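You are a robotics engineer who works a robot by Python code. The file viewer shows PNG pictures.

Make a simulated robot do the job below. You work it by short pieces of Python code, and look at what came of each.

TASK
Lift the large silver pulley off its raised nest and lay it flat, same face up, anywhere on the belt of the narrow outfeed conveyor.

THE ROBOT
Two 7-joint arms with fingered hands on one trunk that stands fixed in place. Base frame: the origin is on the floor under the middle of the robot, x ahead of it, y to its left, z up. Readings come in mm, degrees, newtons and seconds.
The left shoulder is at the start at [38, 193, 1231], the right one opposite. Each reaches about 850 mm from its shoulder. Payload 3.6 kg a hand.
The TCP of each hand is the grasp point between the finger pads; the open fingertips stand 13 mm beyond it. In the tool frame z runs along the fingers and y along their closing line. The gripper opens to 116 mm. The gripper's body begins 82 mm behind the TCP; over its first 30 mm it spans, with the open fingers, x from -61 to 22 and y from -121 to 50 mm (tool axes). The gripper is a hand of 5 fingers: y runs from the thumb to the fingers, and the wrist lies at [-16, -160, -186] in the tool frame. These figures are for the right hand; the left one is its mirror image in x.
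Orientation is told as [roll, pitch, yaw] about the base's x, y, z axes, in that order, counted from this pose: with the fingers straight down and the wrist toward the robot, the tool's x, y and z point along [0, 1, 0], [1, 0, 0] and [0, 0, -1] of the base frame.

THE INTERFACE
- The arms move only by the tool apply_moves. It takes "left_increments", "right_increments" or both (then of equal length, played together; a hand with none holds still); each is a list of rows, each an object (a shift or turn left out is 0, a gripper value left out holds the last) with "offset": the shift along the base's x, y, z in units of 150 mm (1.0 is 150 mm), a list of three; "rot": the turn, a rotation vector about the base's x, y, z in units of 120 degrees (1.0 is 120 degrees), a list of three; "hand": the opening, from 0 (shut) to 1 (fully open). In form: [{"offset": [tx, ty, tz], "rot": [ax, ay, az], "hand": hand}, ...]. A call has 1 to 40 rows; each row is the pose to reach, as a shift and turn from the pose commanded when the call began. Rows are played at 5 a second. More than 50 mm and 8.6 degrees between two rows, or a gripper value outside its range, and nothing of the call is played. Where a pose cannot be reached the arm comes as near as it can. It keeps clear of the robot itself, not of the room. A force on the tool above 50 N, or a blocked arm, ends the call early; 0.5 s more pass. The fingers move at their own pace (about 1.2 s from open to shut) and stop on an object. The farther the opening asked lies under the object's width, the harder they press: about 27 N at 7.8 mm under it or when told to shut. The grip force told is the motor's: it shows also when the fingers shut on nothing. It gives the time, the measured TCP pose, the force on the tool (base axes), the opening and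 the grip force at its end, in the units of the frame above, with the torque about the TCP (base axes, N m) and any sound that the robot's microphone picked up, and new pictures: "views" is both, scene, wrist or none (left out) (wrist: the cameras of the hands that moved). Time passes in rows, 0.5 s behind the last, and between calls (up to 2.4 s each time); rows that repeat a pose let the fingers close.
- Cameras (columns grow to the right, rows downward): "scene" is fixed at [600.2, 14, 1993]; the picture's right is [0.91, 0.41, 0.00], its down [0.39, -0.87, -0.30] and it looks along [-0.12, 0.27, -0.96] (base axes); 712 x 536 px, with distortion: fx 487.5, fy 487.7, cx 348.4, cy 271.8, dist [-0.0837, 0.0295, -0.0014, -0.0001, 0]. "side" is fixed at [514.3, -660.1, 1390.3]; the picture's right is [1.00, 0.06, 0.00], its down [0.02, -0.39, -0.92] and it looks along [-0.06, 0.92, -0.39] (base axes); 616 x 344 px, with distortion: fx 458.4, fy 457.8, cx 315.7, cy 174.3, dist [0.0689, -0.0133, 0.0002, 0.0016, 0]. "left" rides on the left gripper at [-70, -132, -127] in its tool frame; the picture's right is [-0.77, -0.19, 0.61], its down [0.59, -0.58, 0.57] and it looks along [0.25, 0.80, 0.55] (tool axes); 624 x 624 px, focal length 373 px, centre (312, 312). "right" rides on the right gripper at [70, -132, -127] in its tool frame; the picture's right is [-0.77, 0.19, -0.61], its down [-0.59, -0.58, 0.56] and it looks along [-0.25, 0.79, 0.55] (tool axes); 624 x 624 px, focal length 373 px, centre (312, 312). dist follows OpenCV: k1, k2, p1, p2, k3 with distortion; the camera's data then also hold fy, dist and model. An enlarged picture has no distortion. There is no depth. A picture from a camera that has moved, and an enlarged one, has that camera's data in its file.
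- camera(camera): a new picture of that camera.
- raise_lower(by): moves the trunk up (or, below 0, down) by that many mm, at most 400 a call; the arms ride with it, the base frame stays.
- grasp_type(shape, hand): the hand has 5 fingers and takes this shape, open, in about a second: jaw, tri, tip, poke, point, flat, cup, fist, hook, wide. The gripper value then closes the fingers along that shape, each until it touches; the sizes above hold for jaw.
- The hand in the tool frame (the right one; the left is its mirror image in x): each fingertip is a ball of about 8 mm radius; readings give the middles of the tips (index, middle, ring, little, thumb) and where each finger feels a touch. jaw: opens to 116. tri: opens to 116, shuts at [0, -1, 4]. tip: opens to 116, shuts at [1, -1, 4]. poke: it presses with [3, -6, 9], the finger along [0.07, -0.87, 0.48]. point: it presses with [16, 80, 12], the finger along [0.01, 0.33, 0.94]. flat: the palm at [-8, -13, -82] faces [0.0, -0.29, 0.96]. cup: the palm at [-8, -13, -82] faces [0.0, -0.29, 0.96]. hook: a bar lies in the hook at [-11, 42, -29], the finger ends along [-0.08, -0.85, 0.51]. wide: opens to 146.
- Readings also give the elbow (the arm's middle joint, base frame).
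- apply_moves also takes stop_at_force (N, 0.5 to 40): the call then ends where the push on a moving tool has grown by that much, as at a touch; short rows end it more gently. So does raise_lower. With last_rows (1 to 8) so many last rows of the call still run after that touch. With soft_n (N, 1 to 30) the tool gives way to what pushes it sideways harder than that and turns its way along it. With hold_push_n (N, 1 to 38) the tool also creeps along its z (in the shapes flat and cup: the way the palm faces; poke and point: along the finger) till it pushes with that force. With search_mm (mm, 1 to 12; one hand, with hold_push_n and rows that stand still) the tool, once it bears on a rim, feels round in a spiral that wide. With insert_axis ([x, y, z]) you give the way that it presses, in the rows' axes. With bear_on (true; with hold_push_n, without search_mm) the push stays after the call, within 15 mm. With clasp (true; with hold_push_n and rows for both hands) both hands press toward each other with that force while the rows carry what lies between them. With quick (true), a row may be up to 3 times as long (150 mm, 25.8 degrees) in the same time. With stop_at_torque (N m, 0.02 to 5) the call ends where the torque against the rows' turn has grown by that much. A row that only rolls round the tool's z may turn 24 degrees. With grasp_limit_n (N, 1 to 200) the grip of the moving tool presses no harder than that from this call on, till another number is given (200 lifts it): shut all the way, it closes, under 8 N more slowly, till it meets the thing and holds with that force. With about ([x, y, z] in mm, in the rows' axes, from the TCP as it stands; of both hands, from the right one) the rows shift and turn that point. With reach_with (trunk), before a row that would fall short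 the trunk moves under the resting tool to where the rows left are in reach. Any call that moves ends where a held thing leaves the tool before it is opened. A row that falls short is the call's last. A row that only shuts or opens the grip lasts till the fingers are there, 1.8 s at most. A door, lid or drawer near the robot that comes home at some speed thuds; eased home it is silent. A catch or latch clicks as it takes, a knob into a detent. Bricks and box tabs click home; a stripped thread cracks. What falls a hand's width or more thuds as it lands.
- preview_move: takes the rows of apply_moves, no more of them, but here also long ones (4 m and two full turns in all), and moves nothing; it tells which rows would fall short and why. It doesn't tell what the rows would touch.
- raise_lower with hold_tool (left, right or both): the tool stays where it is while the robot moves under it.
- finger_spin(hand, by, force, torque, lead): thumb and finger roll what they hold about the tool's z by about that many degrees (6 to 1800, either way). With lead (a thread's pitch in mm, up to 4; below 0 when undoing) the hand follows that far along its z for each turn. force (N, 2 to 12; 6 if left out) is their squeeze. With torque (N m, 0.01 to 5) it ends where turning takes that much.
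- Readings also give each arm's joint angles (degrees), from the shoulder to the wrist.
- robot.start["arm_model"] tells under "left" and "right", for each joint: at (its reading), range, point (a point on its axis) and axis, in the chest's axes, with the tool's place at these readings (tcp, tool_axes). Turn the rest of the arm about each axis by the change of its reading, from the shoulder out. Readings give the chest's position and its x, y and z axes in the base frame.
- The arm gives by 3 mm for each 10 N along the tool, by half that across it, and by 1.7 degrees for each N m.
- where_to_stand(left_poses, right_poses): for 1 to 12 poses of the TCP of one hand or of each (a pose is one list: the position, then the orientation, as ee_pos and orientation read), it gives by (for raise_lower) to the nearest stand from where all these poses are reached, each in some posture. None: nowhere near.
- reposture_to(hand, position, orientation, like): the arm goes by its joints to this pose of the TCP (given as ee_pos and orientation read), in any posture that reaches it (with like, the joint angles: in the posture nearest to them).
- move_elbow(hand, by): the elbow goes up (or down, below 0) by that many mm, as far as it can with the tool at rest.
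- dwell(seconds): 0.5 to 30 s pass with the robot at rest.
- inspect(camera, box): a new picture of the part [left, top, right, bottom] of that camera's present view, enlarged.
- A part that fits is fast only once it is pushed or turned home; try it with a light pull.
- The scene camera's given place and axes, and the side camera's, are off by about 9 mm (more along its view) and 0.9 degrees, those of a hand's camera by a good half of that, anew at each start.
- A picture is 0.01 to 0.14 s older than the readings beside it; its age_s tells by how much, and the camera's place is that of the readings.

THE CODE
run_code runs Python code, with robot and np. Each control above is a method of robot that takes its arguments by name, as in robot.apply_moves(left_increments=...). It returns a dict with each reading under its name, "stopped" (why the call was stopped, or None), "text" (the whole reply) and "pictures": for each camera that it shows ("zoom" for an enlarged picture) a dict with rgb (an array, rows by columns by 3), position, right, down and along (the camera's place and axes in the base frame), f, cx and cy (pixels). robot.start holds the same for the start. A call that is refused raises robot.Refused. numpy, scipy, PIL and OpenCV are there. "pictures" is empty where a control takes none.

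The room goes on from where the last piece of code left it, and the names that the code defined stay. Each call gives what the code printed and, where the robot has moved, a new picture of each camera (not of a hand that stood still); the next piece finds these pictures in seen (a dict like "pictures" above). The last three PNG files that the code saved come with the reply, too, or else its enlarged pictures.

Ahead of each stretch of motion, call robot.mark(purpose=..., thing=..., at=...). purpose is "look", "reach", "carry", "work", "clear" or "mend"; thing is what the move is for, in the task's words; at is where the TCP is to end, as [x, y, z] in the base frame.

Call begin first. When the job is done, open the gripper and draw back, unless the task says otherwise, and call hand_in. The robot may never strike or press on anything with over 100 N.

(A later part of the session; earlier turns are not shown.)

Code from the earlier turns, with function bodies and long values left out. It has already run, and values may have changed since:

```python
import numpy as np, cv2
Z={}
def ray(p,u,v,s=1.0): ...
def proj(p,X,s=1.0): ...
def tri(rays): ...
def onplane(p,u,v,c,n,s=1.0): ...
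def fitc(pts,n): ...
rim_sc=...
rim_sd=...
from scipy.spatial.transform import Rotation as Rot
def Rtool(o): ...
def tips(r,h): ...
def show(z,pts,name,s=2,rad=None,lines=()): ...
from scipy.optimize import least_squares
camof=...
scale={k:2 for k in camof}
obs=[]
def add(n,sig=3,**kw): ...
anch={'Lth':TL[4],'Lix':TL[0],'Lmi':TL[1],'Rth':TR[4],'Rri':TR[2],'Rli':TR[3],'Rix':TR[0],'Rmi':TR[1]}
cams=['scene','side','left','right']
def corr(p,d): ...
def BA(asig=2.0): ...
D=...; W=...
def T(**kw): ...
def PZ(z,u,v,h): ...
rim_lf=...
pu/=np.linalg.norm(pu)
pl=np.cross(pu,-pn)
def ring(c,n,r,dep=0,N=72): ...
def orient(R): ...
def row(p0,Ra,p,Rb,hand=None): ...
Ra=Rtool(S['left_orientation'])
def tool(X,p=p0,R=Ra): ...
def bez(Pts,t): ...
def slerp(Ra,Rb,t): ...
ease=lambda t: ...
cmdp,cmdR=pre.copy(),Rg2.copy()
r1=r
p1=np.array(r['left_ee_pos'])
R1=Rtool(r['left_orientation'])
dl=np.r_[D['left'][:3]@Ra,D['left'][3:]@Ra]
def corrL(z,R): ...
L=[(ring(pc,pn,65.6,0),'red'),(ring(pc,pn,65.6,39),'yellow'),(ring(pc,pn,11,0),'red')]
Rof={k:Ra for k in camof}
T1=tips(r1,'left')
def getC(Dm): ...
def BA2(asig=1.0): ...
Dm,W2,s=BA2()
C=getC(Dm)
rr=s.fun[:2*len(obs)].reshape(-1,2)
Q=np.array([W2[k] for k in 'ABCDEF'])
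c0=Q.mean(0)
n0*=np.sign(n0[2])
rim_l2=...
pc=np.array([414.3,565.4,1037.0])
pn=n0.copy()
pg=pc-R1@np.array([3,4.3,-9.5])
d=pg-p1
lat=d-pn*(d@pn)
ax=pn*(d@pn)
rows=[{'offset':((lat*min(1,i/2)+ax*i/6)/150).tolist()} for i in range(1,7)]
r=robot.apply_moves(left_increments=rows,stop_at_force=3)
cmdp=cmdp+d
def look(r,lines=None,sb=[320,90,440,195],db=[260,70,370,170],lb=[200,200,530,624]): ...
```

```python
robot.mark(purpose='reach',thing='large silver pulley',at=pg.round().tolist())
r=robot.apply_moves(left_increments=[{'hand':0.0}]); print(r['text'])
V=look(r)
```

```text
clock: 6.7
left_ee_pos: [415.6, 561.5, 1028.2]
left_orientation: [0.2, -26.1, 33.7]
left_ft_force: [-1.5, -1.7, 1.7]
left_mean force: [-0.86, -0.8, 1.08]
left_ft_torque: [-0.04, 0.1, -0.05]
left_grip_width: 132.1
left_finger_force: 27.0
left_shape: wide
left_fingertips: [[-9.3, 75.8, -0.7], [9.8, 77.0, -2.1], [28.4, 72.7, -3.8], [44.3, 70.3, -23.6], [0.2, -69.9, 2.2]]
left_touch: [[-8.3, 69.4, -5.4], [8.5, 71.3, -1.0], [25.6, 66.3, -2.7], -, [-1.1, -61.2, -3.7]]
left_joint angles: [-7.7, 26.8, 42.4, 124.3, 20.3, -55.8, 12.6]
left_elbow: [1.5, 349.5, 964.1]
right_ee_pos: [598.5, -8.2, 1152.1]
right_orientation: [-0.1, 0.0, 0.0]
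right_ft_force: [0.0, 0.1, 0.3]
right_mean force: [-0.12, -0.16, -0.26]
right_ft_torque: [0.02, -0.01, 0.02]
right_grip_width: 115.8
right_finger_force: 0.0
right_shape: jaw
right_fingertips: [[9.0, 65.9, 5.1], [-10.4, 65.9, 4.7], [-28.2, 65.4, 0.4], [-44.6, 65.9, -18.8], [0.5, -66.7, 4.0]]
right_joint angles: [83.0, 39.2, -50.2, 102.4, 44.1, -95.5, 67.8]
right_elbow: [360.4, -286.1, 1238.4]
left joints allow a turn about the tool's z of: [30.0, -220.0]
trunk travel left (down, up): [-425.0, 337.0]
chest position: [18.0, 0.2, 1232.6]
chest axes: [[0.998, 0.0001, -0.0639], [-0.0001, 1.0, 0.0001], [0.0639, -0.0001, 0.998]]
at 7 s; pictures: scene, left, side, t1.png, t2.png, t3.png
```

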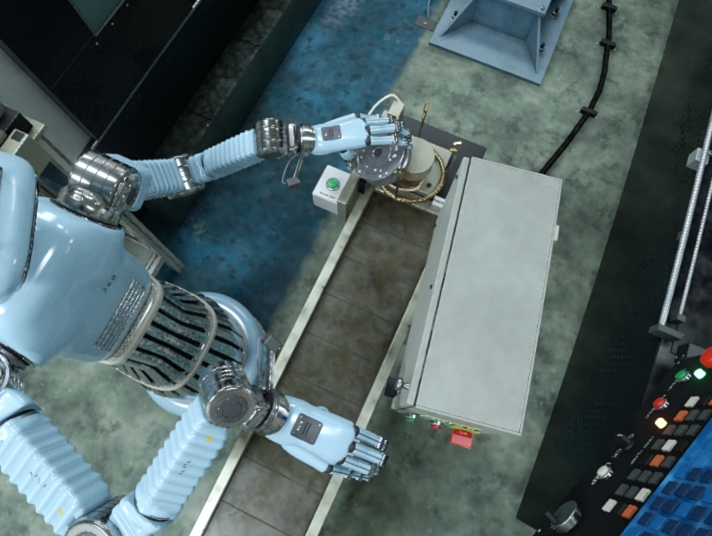

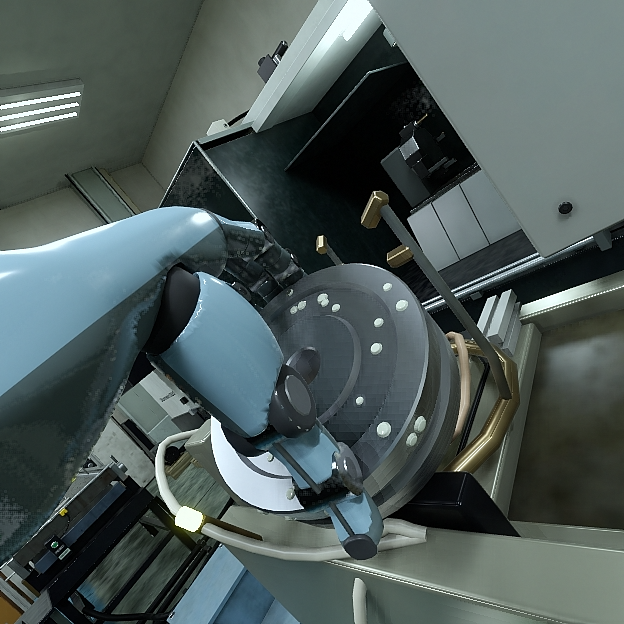

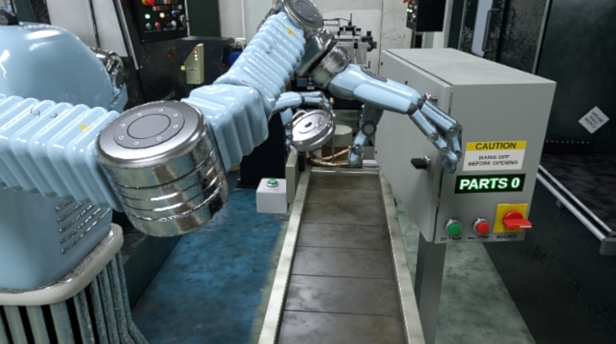

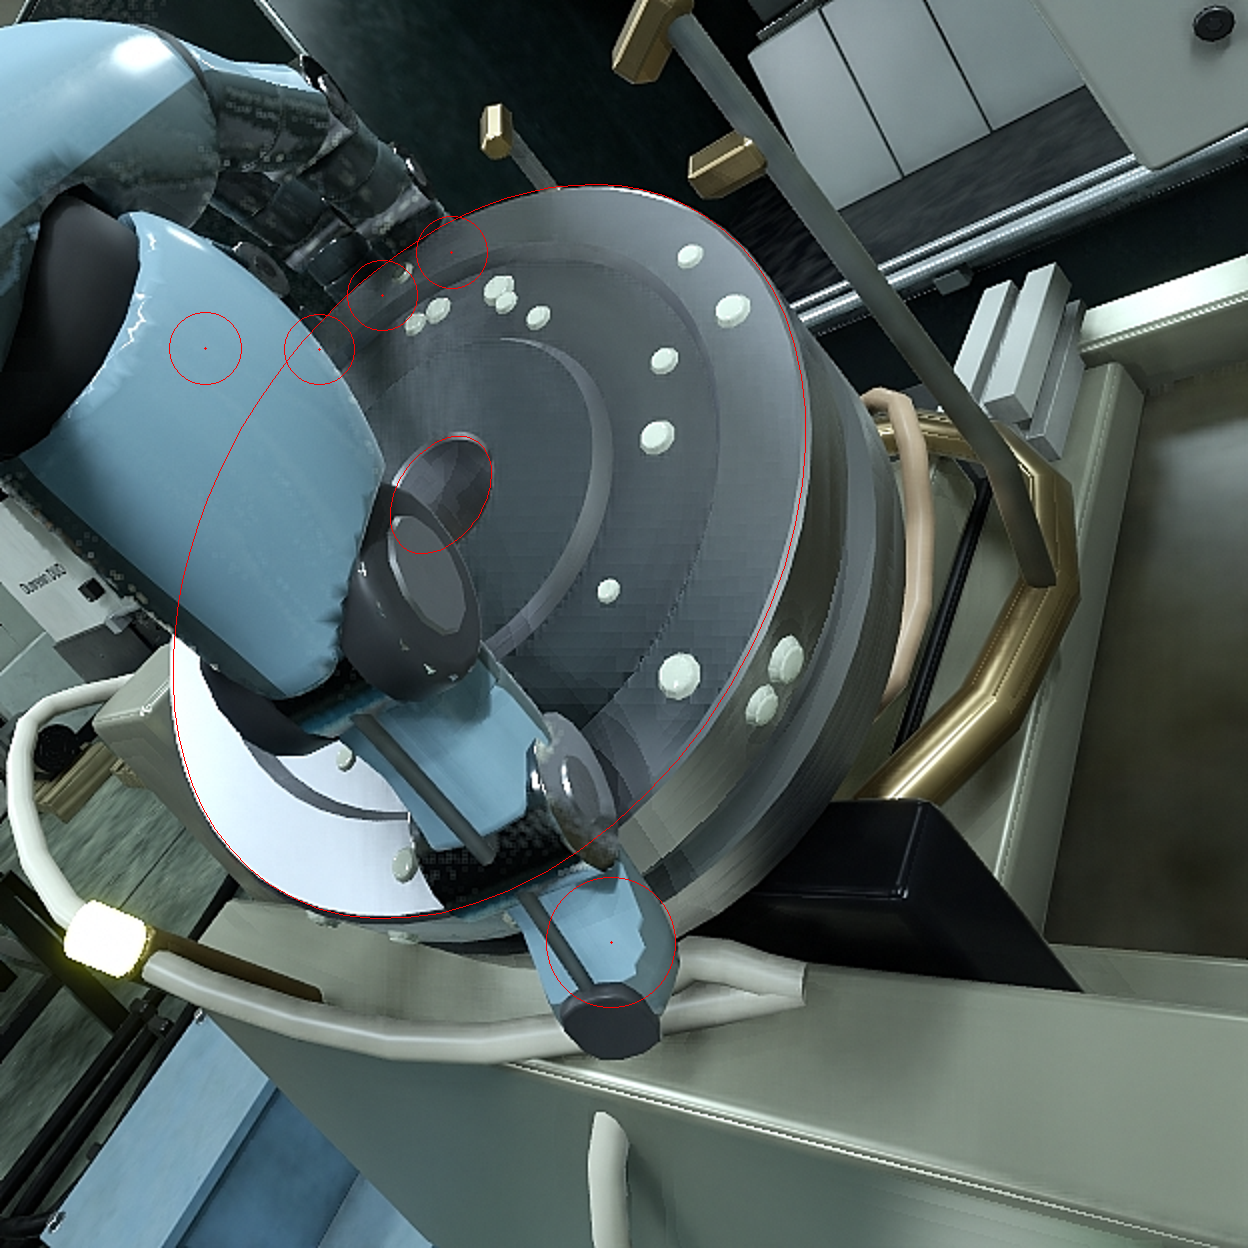

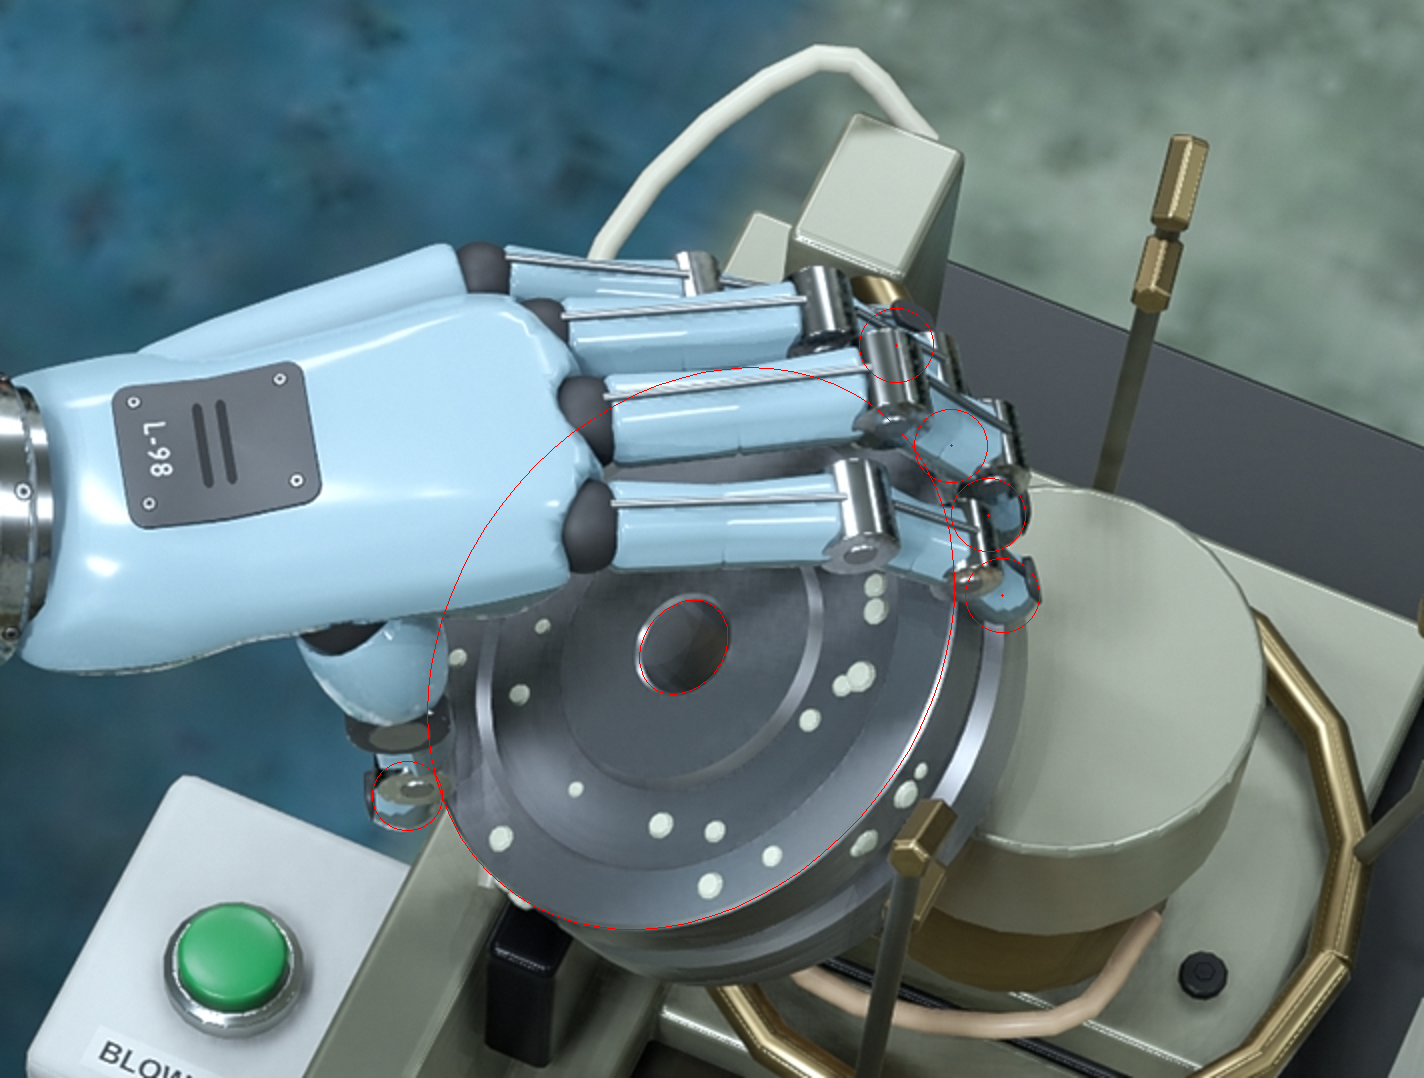

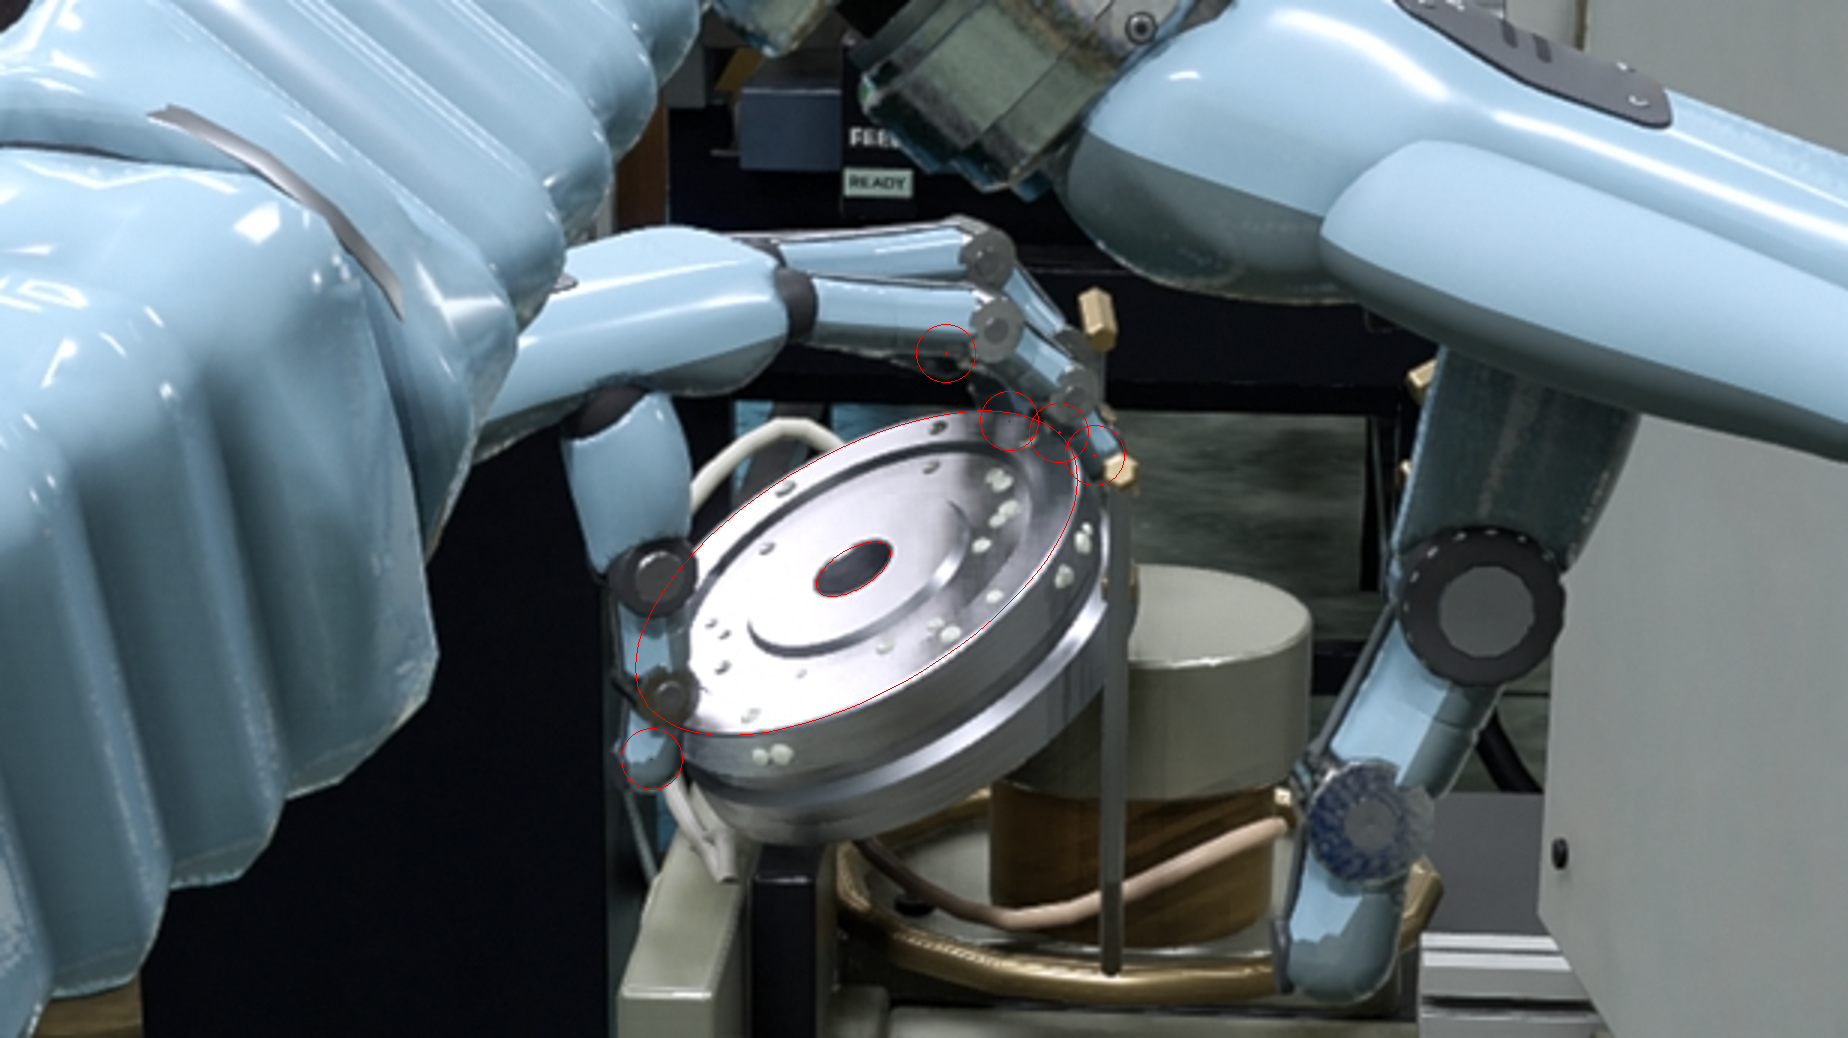

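```python
rg=r; pgr=np.array(r['left_ee_pos']);Rgr=Rtool(r['left_orientation'])
pc_t=(pc-pgr)@Rgr; pn_t=pn@Rgr; print(pc_t,pn_t)
def held(r):
    p=np.array(r['left_ee_pos']);R=Rtool(r['left_orientation']); c=p+R@pc_t;n=R@pn_t
    return c,n,[(ring(c,n,65.6,0),'red'),(ring(c,n,11,0),'red'),(ring(c,n,65.6,39),'yellow')]
up=pn+np.array([0,0,1.]);up/=np.linalg.norm(up)
robot.mark(purpose='carry',thing='large silver pulley',at=[510,290,927])
r=robot.apply_moves(left_increments=[{'offset':(up*s_/150).tolist()} for s_ in (2,5,9,12)]); print(r['text'])
cmdp=cmdp+up*12
V=look(r,held(r)[2])
```

```text
[ 3.9918179   4.84344745 -7.41258434] [ 0.00578345 -0.07534084 -0.99714107]
clock: 8.0
left_ee_pos: [413.1, 560.5, 1044.3]
left_orientation: [0.1, -26.3, 33.8]
left_ft_force: [-1.7, 0.6, 7.6]
left_ft_torque: [-0.41, 0.62, 0.05]
left_grip_width: 111.5
left_finger_force: 26.2
left_shape: wide
left_fingertips: [[-8.3, 68.6, 3.3], [9.8, 69.0, 2.1], [26.9, 67.9, -1.3], [44.4, 69.2, -22.0], [0.0, -59.4, 5.9]]
left_touch: [[-7.4, 63.9, 2.7], [8.6, 63.5, 1.9], -, -, [0.9, -57.9, 11.6]]
left_joint angles: [-7.3, 28.3, 43.4, 125.7, 21.1, -58.6, 13.5]
left_elbow: [3.4, 357.1, 969.9]
right_ee_pos: [598.5, -8.1, 1152.2]
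right_orientation: [-0.1, 0.0, 0.1]
right_ft_force: [0.7, -0.2, 0.1]
right_ft_torque: [-0.01, -0.02, 0.0]
right_grip_width: 115.8
right_finger_force: 0.1
right_shape: jaw
right_fingertips: [[9.0, 65.9, 5.1], [-10.4, 65.9, 4.7], [-28.2, 65.4, 0.4], [-44.6, 65.9, -18.8], [0.5, -66.7, 4.0]]
right_joint angles: [83.0, 39.2, -50.3, 102.4, 44.0, -95.5, 67.8]
right_elbow: [359.6, -283.2, 1238.5]
left joints allow a turn about the tool's z of: [200.0, -220.0]
trunk travel left (down, up): [-425.0, 337.0]
chest position: [18.0, 0.1, 1232.8]
chest axes: [[0.998, 0.0004, -0.0637], [-0.0004, 1.0, 0.0002], [0.0637, -0.0002, 0.998]]
at 8 s; pictures: scene, left, side, t1.png, t2.png, t3.png
```

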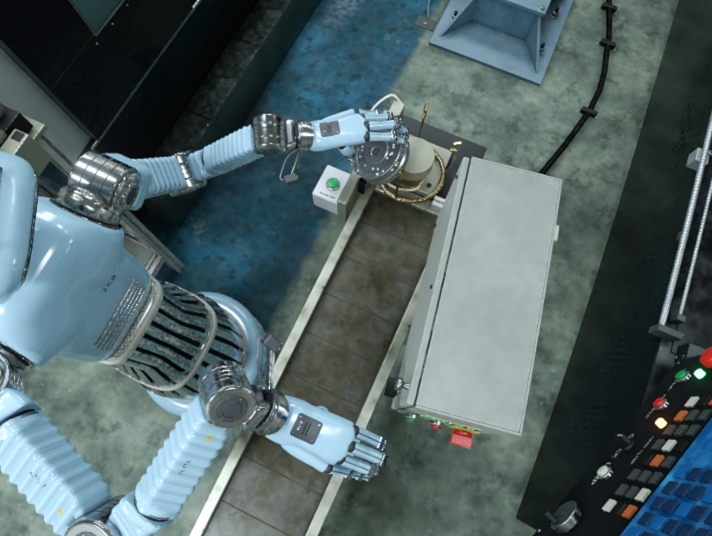

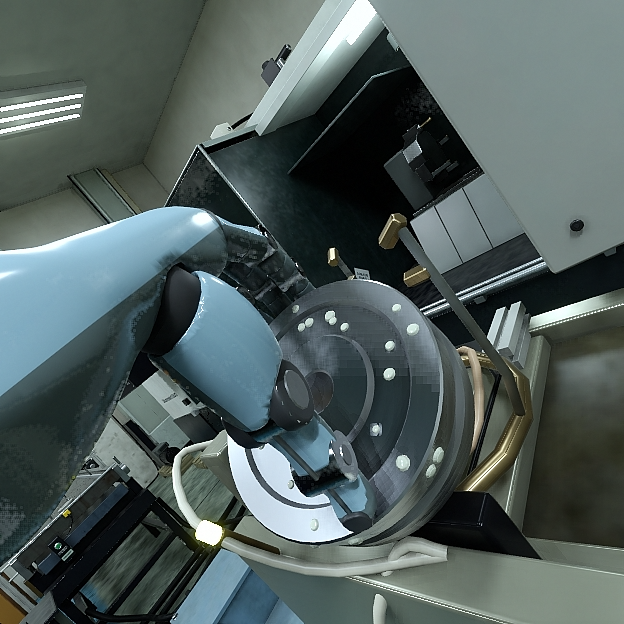

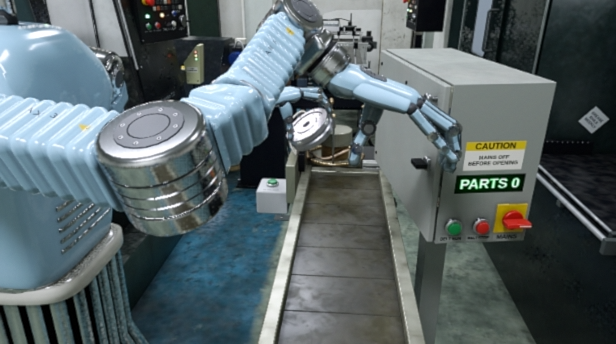

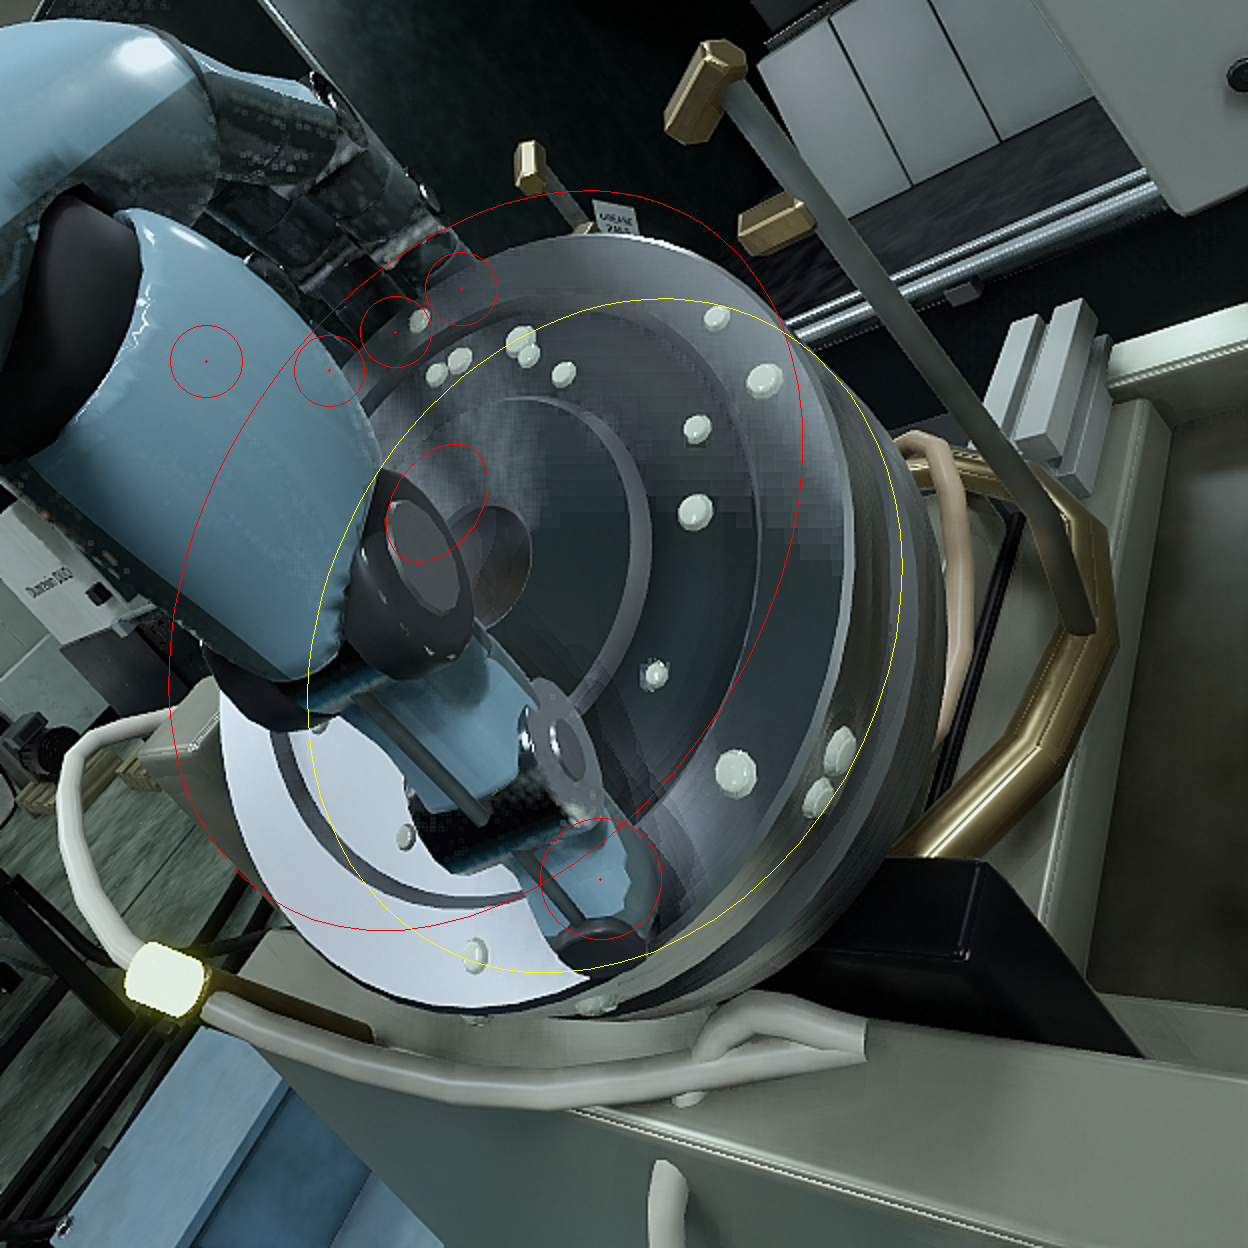

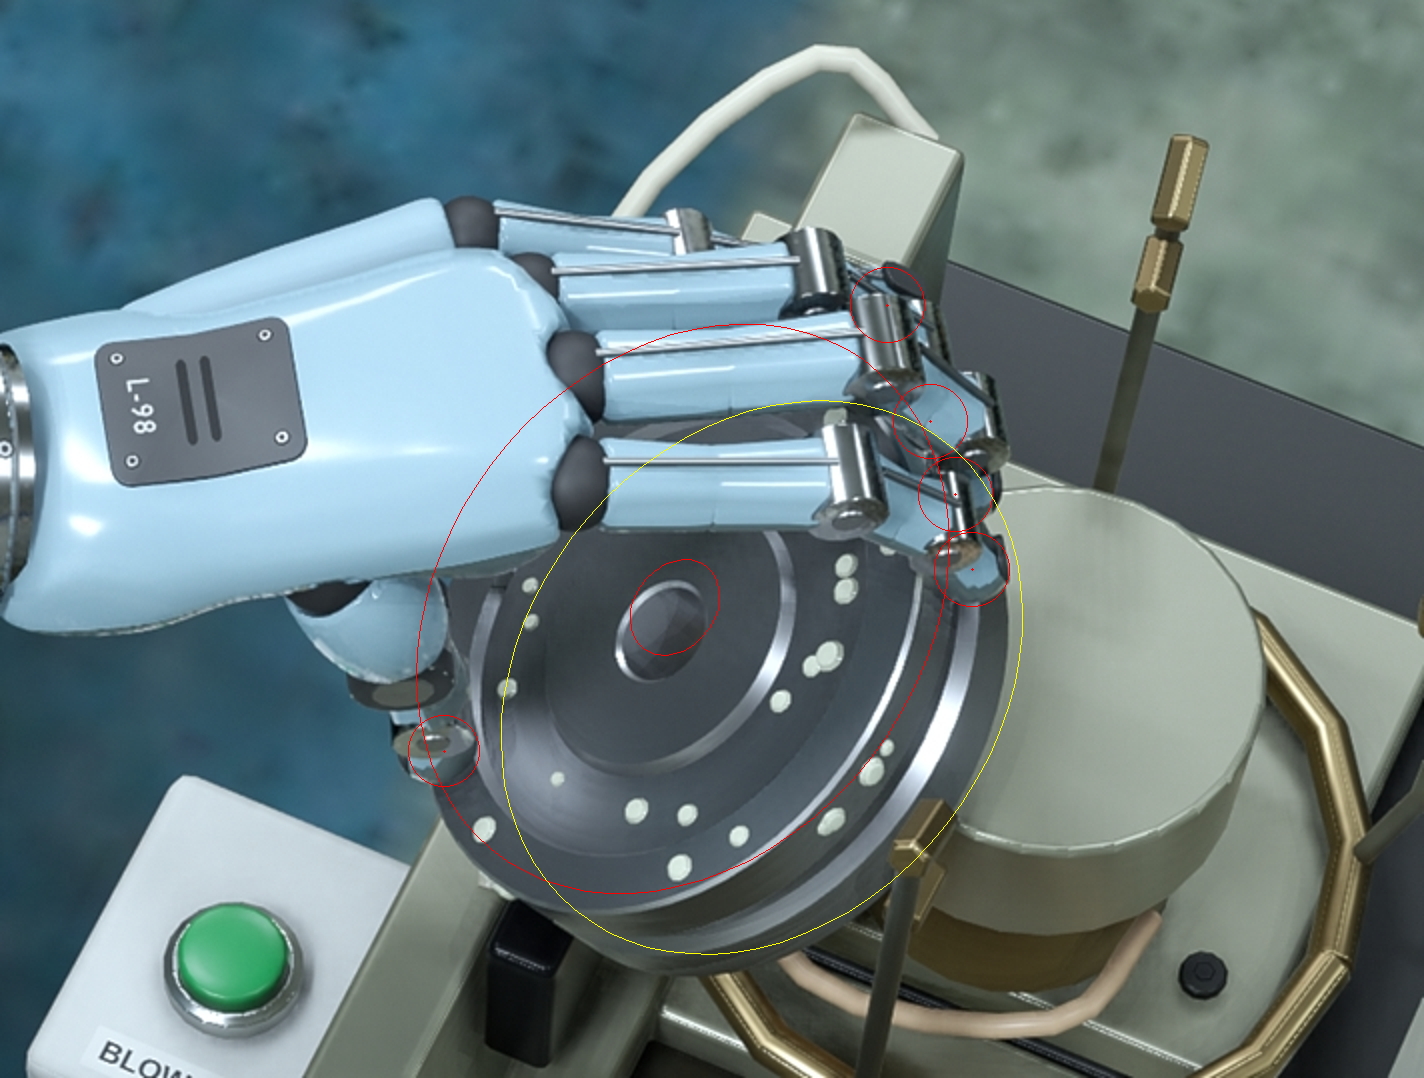

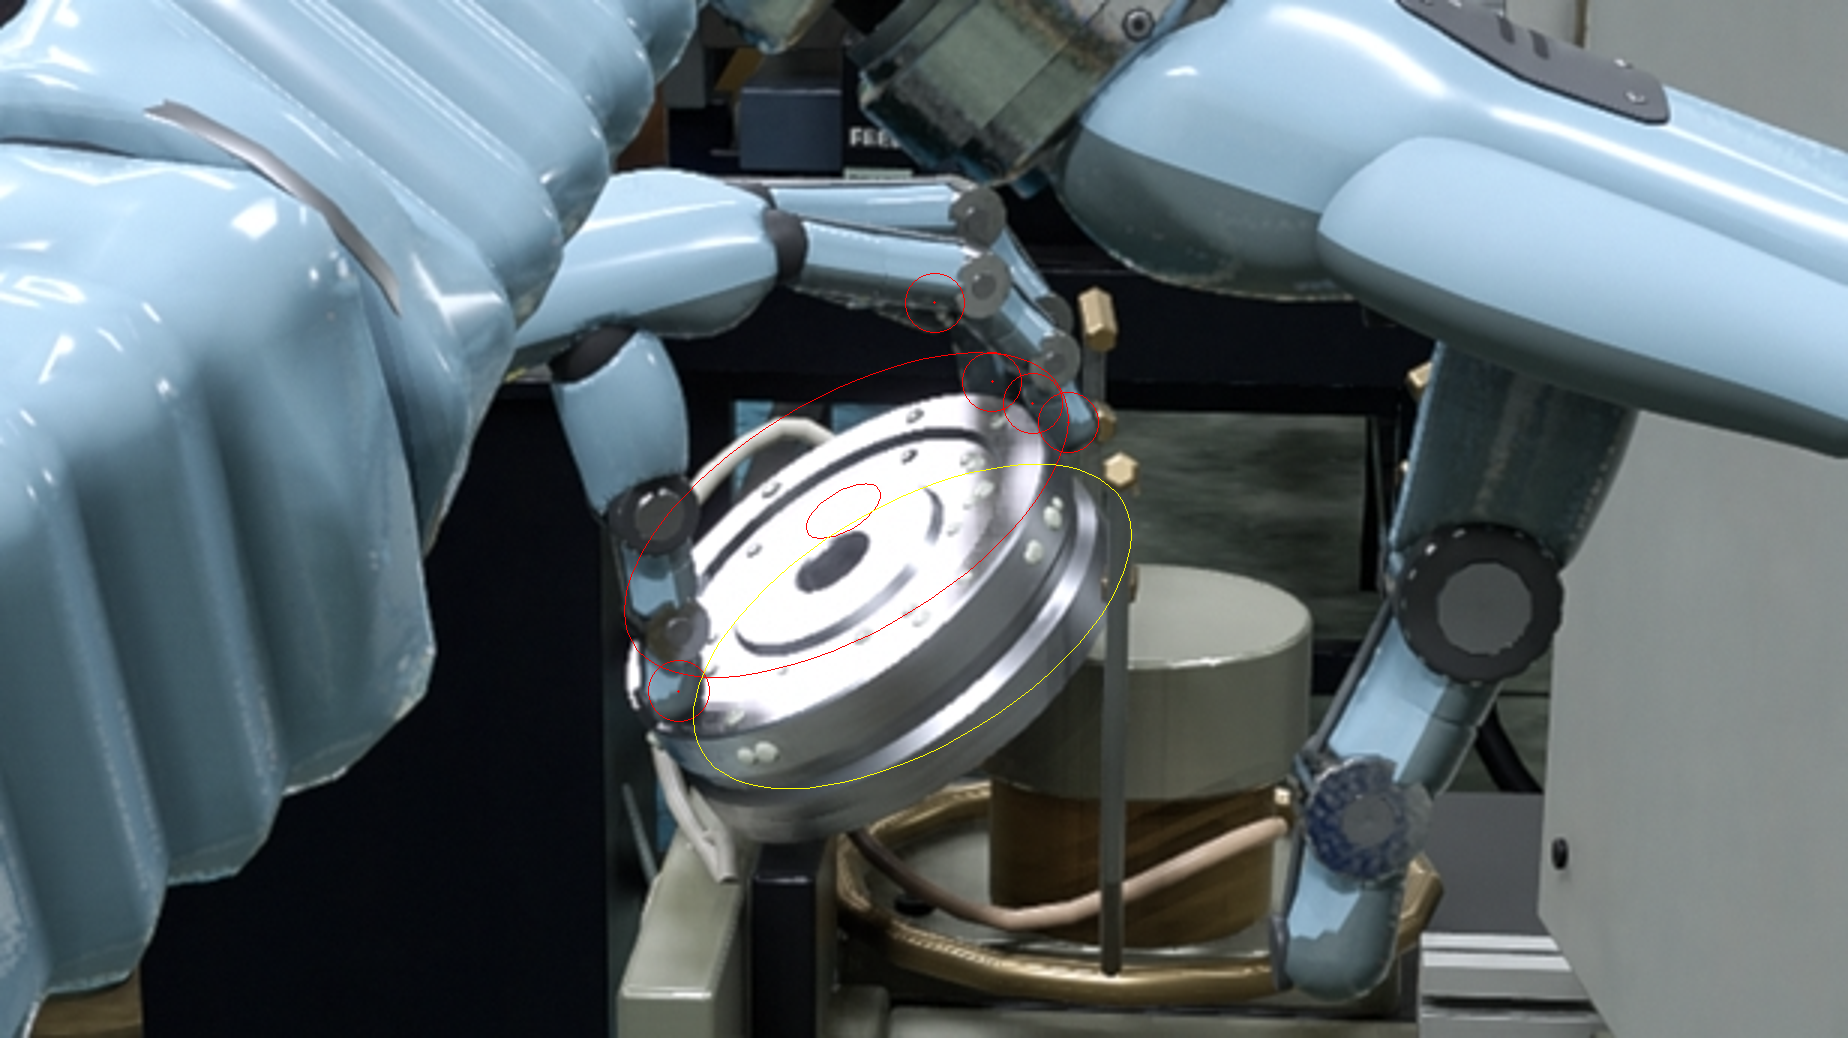

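```python
def fitpose(ob):
    def res(x):
        R=Rot.from_rotvec(x[3:]).as_matrix(); out=[]
        for cam,s_,pts in ob:
            for k,v in pts.items(): out+=list(proj(cam,pc+x[:3]+R@(W2[k]-pc),s_)[0]-v)
        return np.array(out)
    s=least_squares(res,np.zeros(6),x_scale=[1,1,1,.01,.01,.01],loss='soft_l1',f_scale=3)
    R=Rot.from_rotvec(s.x[3:]).as_matrix()
    return pc+s.x[:3],R@pn,R,np.sqrt(np.mean(s.fun**2))
ob=[(V['s'],2,dict(B=(484,829),C=(679,867),D=(738,836),K=(636,811),L=(687,815),M=(780,701),N=(811,666),O=(829,656),P=(846,590),Q=(846,565),J=(557,779),I=(507,687),H=(531,621),G=(530,585))),
    (V['l'],2,dict(B=(736,774),C=(764,381),D=(716,317),E=(419,321),J=(656,675),K=(695,512),L=(696,429),M=(564,374),N=(529,355),O=(521,340),P=(459,361),Q=(436,374),A=(475,957),I=(405,836))),
    (V['d'],3,dict(hole=(833,562),F=(914,414),R=(909,456)))]
c1,n1,Rp1,e=fitpose(ob); rv=Rot.from_matrix(Rp1).as_rotvec(degrees=True)
print(c1,n1,np.degrees(np.arccos(n1[2])),rv,np.linalg.norm(rv),e)
low0=pc-39*pn-65.6*pu; print('low edge',low0,c1+Rp1@(low0-pc))
# axis of the turn
piv=np.linalg.lstsq(np.eye(3)-Rp1,c1-pc,rcond=1e-3)[0]+pc; print('pivot',piv)
p2=np.array(r['left_ee_pos']);R2=Rtool(r['left_orientation'])
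F=np.array(r['left_ft_force']);Tq=np.array(r['left_ft_torque'])
M=Tq+np.cross(p2-piv,F)/1000; com=c1-19.5*n1
print('weight',(M@pl)/(np.cross(com-piv,[0,0,-1])@pl/1000))
print(np.round((c1-p2)@R2,1),n1@R2)
```

```text
[ 409.47886222  563.72840406 1040.4154888 ] [-0.51043427 -0.25857631  0.82011899] 34.903293405850086 [-0.31384046 -5.36079424 -1.94385719] 5.710971155784046 15.943220944693588
low edge [383.87038527 545.01459444 969.82369408] [384.7727552  543.90402006 970.76791624]
pivot [374.0659693  583.21052419 994.37779038]
weight 18.09615882216332
[ 4.7 -2.8  3. ] [ 0.0708018  -0.1458402  -0.98677137]
at 8 s; pictures: none, as the robot has not moved
```

```python
for cam,s_,pts in ob:
    print({k:(proj(cam,c1+Rp1@(W2[k]-pc),s_)[0]-v).round().tolist() for k,v in pts.items()})
print({k:proj(V['l'],c1+Rp1@(W2[k]-pc),2)[0].round().tolist() for k in 'AGHIFR'})
```

```text
{'B': [-1.0, 3.0], 'C': [0.0, 2.0], 'D': [1.0, 2.0], 'K': [-0.0, 2.0], 'L': [0.0, 2.0], 'M': [1.0, 2.0], 'N': [2.0, 1.0], 'O': [2.0, 1.0], 'P': [-0.0, 2.0], 'Q': [1.0, 2.0], 'J': [-0.0, 2.0], 'I': [-0.0, 4.0], 'H': [-0.0, 4.0], 'G': [-1.0, 3.0]}
{'B': [-4.0, 2.0], 'C': [-2.0, -0.0], 'D': [-1.0, 1.0], 'E': [-1.0, 0.0], 'J': [-2.0, 2.0], 'K': [-2.0, 0.0], 'L': [-1.0, 1.0], 'M': [-2.0, -0.0], 'N': [-2.0, 1.0], 'O': [-2.0, 1.0], 'P': [-1.0, -1.0], 'Q': [-1.0, 1.0], 'A': [-3.0, 2.0], 'I': [125.0, -4.0]}
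{'hole': [2.0, -4.0], 'F': [3.0, -2.0], 'R': [2.0, -4.0]}
{'A': [472.0, 959.0], 'G': [404.0, 839.0], 'H': [448.0, 819.0], 'I': [530.0, 832.0], 'F': [304.0, 450.0], 'R': [354.0, 466.0]}
at 8 s; pictures: none, as the robot has not moved
```

```python
ob[1][2]['G']=ob[1][2].pop('I')
c1,n1,Rp1,e=fitpose(ob); print(e,Rot.from_matrix(Rp1).as_rotvec(degrees=True))
pT=pc+Rp1.T@(p2-c1); RT=Rp1.T@R2
dp=pT-p2; dR=Rot.from_matrix(Rp1.T).as_rotvec(degrees=True); print(dp,dR)
robot.mark(purpose='mend',thing='large silver pulley',at=pT.round().tolist())
rows=[{'offset':(dp*t/150).tolist(),'rot':(dR*t/120).tolist()} for t in (0.2,0.5,0.8,1.0)]
r=robot.apply_moves(left_increments=rows); print(r['text'])
cmdp=cmdp+dp; cmdR=Rp1.T@cmdR
V=look(r)
```

```text
1.9292158777126631 [-0.32974129 -5.45745285 -1.96078069]
[ 5.21488783  1.8049229  -3.76831219] [0.32974129 5.45745285 1.96078069]
clock: 9.2
left_ee_pos: [421.0, 560.8, 1048.1]
left_orientation: [3.9, -22.2, 33.8]
left_ft_force: [4.0, 4.3, 20.7]
left_ft_torque: [-0.44, 0.64, -0.01]
left_grip_width: 106.1
left_finger_force: 27.1
left_shape: wide
left_fingertips: [[-7.7, 62.3, 4.7], [10.4, 63.7, 4.7], [26.8, 60.7, 0.3], [43.8, 60.2, -15.8], [1.8, -47.0, 4.4]]
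left_touch: [[-6.3, 58.4, 6.3], [10.3, 57.8, 4.8], [25.3, 54.0, 1.4], -, [-3.4, -49.3, 14.0]]
left_joint angles: [-3.8, 31.9, 41.5, 125.2, 17.8, -67.0, 14.2]
left_elbow: [22.6, 373.4, 975.3]
right_ee_pos: [597.6, -10.6, 1153.4]
right_orientation: [-0.1, 0.0, 0.0]
right_ft_force: [0.3, -1.2, 0.1]
right_ft_torque: [0.0, 0.01, 0.0]
right_grip_width: 115.8
right_finger_force: 0.0
right_shape: jaw
right_fingertips: [[9.0, 65.9, 5.1], [-10.4, 65.9, 4.7], [-28.2, 65.4, 0.4], [-44.6, 65.9, -18.8], [0.5, -66.7, 4.0]]
right_joint angles: [82.9, 39.3, -50.2, 102.5, 44.0, -95.4, 67.8]
right_elbow: [356.5, -283.7, 1237.8]
left joints allow a turn about the tool's z of: [190.0, -200.0]
trunk travel left (down, up): [-425.0, 337.0]
chest position: [17.9, -0.3, 1232.7]
chest axes: [[0.998, -0.0004, -0.0637], [0.0005, 1.0, 0.0005], [0.0637, -0.0006, 0.998]]
at 9 s; pictures: scene, left, side, t1.png, t2.png, t3.png
```

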